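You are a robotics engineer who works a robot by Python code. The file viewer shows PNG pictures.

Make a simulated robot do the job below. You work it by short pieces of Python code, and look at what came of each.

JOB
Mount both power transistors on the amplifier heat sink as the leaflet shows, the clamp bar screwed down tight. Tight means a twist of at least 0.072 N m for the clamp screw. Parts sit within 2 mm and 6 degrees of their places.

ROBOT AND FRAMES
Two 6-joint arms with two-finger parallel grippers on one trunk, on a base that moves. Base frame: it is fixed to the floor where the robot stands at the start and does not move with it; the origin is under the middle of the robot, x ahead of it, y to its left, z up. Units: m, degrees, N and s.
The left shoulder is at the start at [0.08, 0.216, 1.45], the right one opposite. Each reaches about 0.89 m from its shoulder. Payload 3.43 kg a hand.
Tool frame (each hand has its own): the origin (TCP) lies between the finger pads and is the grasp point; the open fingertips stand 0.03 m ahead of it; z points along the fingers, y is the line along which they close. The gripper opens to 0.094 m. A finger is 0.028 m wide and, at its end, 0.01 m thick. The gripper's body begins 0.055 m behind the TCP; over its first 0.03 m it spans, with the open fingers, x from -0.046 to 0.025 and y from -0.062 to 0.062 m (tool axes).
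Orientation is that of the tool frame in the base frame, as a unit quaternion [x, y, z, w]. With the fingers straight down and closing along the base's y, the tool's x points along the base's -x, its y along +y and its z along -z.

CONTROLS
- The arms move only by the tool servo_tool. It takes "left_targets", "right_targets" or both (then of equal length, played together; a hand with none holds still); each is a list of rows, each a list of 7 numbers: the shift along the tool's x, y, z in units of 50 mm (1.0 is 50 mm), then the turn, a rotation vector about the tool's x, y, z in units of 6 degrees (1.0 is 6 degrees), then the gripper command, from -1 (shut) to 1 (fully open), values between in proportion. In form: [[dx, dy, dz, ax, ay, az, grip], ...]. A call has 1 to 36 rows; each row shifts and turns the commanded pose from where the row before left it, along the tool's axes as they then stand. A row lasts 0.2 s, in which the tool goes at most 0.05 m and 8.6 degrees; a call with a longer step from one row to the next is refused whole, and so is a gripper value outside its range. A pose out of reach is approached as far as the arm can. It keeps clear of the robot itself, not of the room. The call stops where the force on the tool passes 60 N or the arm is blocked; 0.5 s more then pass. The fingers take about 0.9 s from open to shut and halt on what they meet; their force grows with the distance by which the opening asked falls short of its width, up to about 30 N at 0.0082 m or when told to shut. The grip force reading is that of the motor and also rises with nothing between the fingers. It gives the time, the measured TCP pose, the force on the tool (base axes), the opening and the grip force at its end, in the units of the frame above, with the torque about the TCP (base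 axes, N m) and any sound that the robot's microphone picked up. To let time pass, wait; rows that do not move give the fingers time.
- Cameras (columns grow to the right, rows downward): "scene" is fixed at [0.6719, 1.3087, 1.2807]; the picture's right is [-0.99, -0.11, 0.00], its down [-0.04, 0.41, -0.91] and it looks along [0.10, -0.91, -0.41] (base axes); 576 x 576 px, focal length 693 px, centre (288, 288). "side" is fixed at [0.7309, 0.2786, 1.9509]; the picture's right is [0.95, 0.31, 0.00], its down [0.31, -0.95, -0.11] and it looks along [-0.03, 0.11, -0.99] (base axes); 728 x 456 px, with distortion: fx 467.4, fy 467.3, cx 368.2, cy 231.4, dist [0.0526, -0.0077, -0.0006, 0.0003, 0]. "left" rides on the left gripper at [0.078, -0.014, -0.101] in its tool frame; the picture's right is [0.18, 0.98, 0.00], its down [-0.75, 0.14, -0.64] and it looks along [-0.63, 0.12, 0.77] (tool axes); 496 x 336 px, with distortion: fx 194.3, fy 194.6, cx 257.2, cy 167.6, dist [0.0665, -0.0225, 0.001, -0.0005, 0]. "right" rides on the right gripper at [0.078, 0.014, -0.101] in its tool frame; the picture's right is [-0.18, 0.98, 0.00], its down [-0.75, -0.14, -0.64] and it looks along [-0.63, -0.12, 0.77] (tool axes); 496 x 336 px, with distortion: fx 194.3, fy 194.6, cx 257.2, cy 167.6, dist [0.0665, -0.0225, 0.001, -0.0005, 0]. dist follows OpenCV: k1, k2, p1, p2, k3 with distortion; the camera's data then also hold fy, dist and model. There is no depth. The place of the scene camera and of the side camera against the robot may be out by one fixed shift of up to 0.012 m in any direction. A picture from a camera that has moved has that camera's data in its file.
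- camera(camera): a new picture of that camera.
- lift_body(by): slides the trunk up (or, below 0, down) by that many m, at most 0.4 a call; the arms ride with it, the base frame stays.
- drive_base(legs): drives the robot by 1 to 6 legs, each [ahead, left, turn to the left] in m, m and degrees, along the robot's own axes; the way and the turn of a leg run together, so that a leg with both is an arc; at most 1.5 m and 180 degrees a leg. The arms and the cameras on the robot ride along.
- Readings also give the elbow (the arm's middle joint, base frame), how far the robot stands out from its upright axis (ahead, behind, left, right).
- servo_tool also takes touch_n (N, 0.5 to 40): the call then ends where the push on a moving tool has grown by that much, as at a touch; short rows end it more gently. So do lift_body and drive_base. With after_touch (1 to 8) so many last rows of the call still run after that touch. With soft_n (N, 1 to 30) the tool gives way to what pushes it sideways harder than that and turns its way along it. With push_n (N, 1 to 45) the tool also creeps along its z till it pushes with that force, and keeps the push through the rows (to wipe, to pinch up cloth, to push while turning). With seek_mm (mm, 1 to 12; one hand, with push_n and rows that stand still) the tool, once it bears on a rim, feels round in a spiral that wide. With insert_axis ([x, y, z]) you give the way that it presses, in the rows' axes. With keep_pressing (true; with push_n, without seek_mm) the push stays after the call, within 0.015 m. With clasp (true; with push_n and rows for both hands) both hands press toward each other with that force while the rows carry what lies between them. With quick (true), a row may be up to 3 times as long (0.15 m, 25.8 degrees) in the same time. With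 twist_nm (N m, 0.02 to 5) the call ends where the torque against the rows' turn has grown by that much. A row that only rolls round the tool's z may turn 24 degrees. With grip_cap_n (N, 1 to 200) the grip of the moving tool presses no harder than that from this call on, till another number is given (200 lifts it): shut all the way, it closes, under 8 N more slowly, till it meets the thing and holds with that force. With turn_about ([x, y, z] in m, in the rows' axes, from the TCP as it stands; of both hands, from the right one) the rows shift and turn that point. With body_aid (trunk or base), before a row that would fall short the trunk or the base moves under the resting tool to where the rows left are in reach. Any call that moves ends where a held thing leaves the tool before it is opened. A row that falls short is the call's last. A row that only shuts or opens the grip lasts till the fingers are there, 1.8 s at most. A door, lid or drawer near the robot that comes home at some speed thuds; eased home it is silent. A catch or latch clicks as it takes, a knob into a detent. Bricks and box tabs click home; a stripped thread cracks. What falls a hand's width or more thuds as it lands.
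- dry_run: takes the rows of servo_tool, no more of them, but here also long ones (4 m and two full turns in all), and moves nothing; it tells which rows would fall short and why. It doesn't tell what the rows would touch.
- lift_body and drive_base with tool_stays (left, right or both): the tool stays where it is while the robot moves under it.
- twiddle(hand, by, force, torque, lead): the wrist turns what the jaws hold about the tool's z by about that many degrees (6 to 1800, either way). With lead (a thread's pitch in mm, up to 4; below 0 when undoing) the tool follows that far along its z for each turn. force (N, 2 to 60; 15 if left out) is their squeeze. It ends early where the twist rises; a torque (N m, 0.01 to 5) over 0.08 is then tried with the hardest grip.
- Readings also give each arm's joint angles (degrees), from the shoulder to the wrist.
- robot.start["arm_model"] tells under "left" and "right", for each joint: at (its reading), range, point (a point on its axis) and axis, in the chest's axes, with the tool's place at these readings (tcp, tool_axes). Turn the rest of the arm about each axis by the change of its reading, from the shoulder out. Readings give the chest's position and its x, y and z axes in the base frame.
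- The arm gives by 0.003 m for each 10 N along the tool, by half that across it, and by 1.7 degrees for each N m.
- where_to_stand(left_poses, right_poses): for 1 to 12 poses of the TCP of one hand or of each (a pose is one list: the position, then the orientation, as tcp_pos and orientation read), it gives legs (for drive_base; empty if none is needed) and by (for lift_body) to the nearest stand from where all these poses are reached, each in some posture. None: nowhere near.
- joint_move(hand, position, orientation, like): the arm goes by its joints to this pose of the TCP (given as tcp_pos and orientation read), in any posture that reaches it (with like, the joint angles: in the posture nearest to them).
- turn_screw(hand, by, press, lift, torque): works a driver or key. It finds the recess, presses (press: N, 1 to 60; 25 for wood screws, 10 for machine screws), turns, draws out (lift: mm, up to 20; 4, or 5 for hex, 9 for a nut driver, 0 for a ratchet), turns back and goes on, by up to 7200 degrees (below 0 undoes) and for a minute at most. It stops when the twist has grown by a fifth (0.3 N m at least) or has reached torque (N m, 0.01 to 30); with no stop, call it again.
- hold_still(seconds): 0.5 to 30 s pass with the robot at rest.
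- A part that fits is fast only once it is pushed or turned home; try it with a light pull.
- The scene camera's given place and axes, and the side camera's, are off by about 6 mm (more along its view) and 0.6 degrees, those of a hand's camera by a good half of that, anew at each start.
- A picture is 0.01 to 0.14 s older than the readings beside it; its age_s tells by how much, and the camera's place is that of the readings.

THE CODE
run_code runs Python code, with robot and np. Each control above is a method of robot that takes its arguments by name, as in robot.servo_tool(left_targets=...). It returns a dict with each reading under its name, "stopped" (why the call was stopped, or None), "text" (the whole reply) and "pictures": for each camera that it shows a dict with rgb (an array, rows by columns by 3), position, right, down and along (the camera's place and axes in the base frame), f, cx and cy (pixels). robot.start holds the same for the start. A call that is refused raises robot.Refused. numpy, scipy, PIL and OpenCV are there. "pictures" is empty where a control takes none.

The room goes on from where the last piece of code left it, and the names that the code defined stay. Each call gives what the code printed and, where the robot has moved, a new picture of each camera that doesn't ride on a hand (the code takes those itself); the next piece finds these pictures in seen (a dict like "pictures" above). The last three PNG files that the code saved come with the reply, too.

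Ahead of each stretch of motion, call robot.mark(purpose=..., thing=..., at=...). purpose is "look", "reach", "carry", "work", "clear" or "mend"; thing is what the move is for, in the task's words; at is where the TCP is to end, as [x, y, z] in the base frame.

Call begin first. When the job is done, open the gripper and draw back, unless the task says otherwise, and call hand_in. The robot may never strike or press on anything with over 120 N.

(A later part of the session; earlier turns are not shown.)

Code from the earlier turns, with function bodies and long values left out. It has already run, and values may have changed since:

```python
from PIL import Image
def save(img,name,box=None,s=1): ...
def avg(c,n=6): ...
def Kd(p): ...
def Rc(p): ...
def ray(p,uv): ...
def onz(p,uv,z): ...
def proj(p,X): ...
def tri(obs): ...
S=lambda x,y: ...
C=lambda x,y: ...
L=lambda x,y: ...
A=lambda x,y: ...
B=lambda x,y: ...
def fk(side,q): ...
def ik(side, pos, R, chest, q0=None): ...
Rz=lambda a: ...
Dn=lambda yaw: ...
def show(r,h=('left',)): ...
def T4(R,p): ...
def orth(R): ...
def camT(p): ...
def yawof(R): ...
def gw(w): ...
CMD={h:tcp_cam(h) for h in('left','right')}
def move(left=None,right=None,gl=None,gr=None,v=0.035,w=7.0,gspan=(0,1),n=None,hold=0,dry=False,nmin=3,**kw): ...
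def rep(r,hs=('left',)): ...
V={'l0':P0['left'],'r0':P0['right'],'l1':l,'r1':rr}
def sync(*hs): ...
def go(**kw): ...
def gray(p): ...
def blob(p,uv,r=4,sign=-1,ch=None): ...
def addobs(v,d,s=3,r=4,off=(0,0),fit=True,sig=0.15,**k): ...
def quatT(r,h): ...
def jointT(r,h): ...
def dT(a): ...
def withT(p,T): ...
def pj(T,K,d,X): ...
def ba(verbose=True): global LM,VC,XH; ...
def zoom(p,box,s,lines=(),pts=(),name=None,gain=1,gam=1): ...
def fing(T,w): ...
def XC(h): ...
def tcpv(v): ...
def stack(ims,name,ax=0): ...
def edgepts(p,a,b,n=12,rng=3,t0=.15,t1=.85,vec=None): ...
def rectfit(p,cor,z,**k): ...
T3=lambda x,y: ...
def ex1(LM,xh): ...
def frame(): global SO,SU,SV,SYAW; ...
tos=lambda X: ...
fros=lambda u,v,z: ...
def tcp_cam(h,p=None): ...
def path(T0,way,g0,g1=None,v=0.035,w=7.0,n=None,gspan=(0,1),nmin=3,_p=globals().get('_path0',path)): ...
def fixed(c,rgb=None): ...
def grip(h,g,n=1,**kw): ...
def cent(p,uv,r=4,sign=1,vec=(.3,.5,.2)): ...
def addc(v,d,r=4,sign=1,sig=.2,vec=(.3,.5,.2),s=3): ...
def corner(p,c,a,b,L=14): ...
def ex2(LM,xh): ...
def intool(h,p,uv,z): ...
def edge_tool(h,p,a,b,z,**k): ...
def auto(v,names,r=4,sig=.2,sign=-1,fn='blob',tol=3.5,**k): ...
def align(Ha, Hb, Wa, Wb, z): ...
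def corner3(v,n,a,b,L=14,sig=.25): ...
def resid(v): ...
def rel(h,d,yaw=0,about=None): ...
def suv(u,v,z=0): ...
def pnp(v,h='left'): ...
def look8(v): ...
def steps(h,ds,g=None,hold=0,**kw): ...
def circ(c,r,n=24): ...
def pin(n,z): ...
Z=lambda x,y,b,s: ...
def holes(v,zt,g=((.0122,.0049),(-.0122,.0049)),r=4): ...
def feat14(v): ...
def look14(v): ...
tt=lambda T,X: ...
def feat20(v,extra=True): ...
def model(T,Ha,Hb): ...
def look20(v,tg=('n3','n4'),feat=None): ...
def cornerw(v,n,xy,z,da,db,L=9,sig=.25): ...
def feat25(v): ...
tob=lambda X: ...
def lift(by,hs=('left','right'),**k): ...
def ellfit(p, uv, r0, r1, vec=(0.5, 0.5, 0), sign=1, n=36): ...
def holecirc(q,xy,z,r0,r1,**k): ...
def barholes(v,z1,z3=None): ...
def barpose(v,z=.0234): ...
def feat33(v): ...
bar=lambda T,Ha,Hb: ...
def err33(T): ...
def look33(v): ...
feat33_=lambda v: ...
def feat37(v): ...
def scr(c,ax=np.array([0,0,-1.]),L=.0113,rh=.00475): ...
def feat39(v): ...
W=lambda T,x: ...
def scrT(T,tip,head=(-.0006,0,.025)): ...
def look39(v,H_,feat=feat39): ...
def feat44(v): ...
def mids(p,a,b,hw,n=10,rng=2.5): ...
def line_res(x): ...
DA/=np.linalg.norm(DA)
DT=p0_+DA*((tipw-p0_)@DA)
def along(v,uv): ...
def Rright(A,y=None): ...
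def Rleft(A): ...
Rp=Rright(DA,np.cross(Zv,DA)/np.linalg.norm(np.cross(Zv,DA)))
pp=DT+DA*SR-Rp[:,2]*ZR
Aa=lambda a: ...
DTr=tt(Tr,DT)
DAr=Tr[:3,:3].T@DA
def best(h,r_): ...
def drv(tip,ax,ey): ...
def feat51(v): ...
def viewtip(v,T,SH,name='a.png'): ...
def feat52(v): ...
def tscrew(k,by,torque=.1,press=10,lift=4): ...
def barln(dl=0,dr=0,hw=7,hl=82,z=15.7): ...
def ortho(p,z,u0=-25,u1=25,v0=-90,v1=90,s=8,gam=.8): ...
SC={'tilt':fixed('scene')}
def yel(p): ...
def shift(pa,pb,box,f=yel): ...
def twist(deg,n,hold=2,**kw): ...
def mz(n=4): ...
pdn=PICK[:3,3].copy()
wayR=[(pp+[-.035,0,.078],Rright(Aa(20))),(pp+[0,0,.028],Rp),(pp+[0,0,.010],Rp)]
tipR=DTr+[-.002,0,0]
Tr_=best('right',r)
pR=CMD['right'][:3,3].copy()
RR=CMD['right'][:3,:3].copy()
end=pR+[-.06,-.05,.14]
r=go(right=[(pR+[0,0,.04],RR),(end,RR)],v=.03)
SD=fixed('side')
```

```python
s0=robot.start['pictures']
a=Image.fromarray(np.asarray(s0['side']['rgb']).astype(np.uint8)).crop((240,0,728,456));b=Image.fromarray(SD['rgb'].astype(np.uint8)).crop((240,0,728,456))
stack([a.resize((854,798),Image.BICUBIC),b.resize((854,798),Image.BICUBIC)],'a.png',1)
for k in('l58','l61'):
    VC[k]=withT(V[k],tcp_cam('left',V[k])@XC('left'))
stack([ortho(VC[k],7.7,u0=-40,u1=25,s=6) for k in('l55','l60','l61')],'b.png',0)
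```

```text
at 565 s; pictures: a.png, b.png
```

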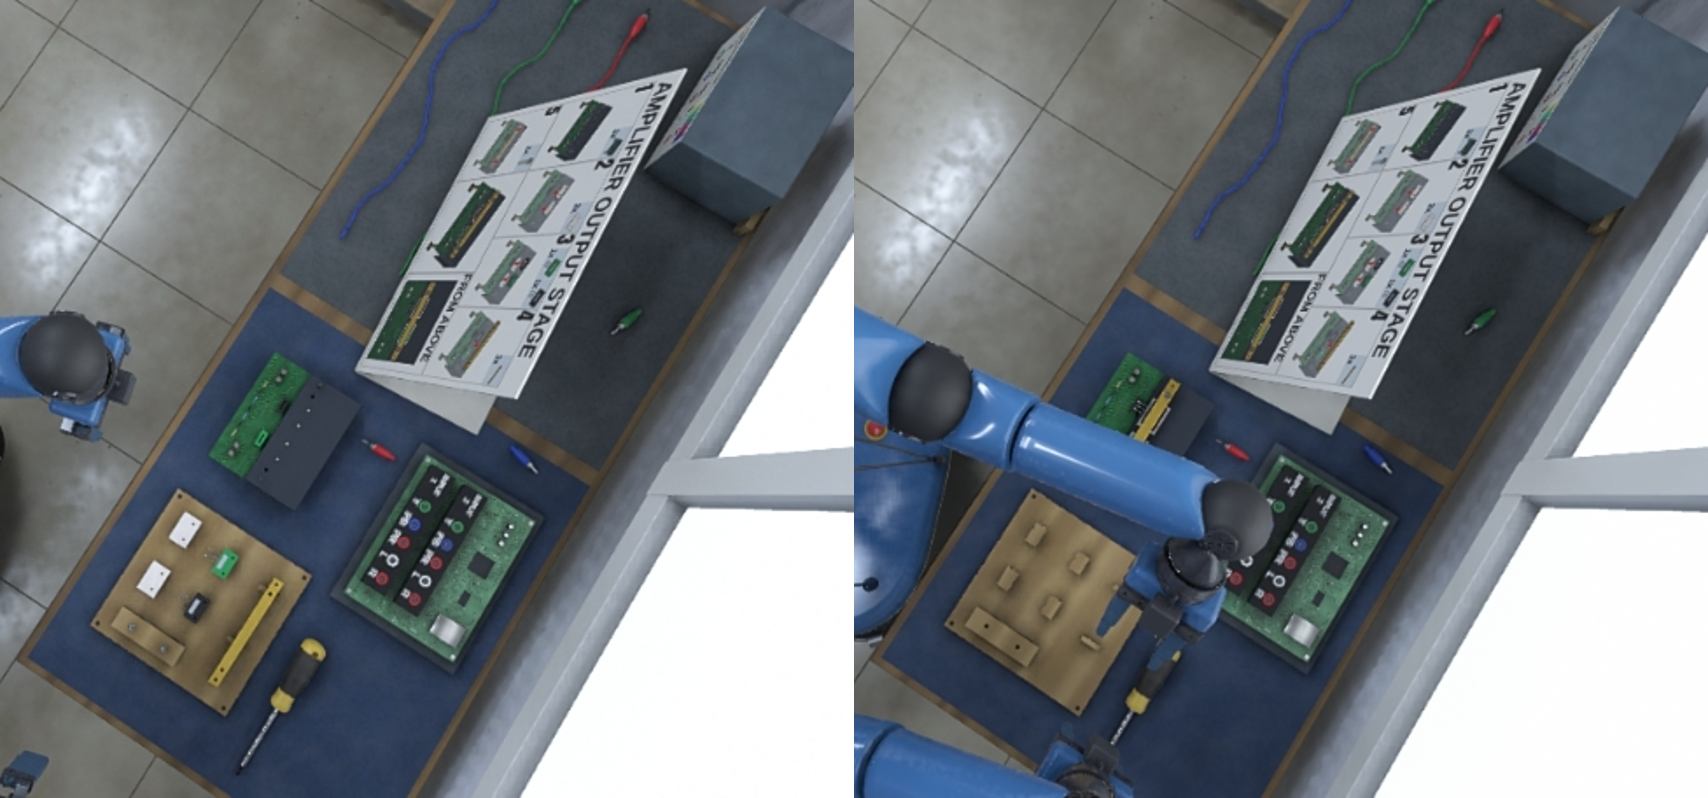

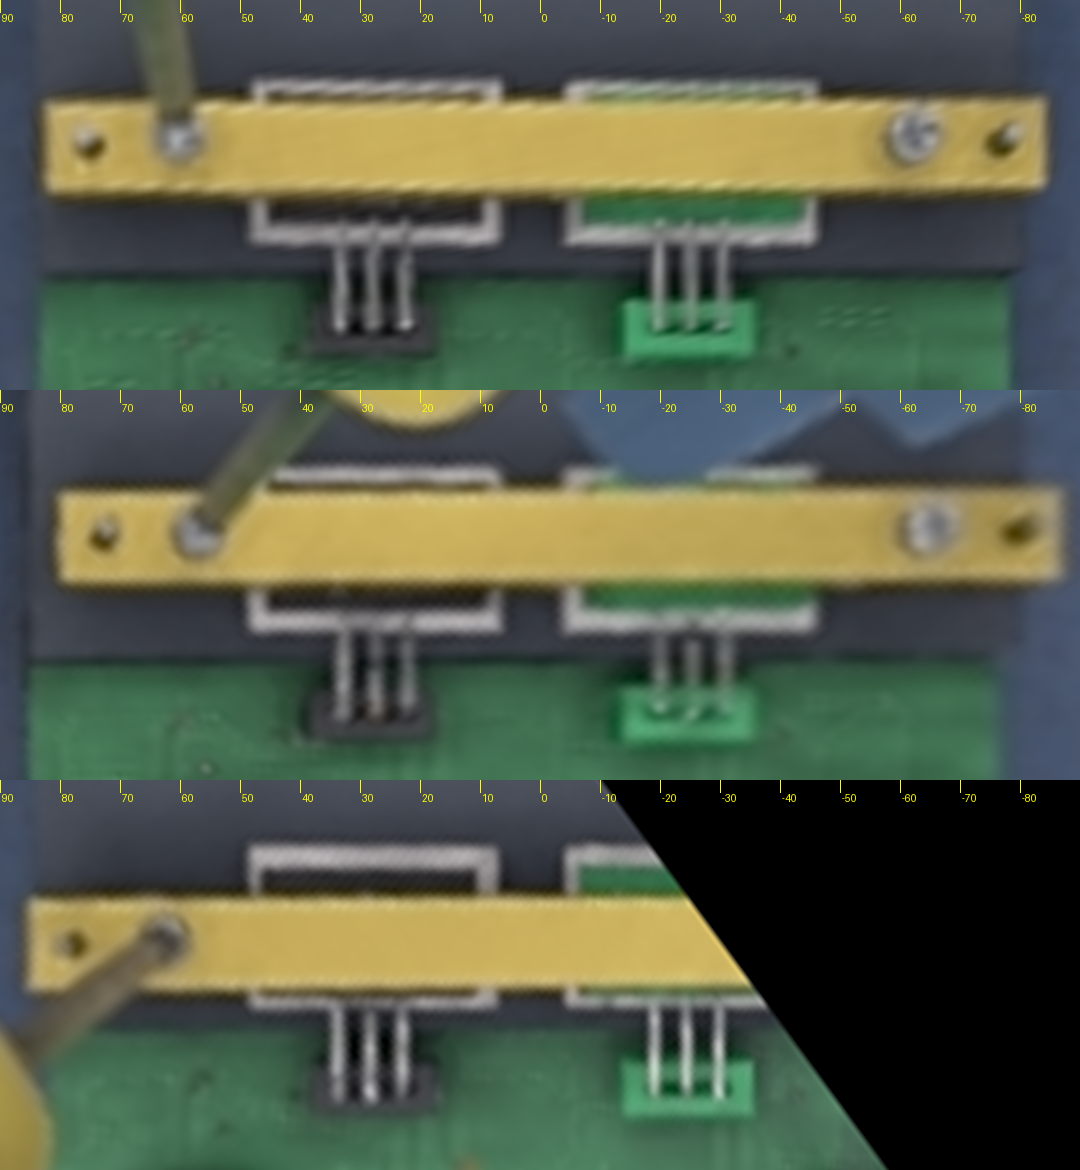

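Request:
hand_in()

```text
Handed in.
```

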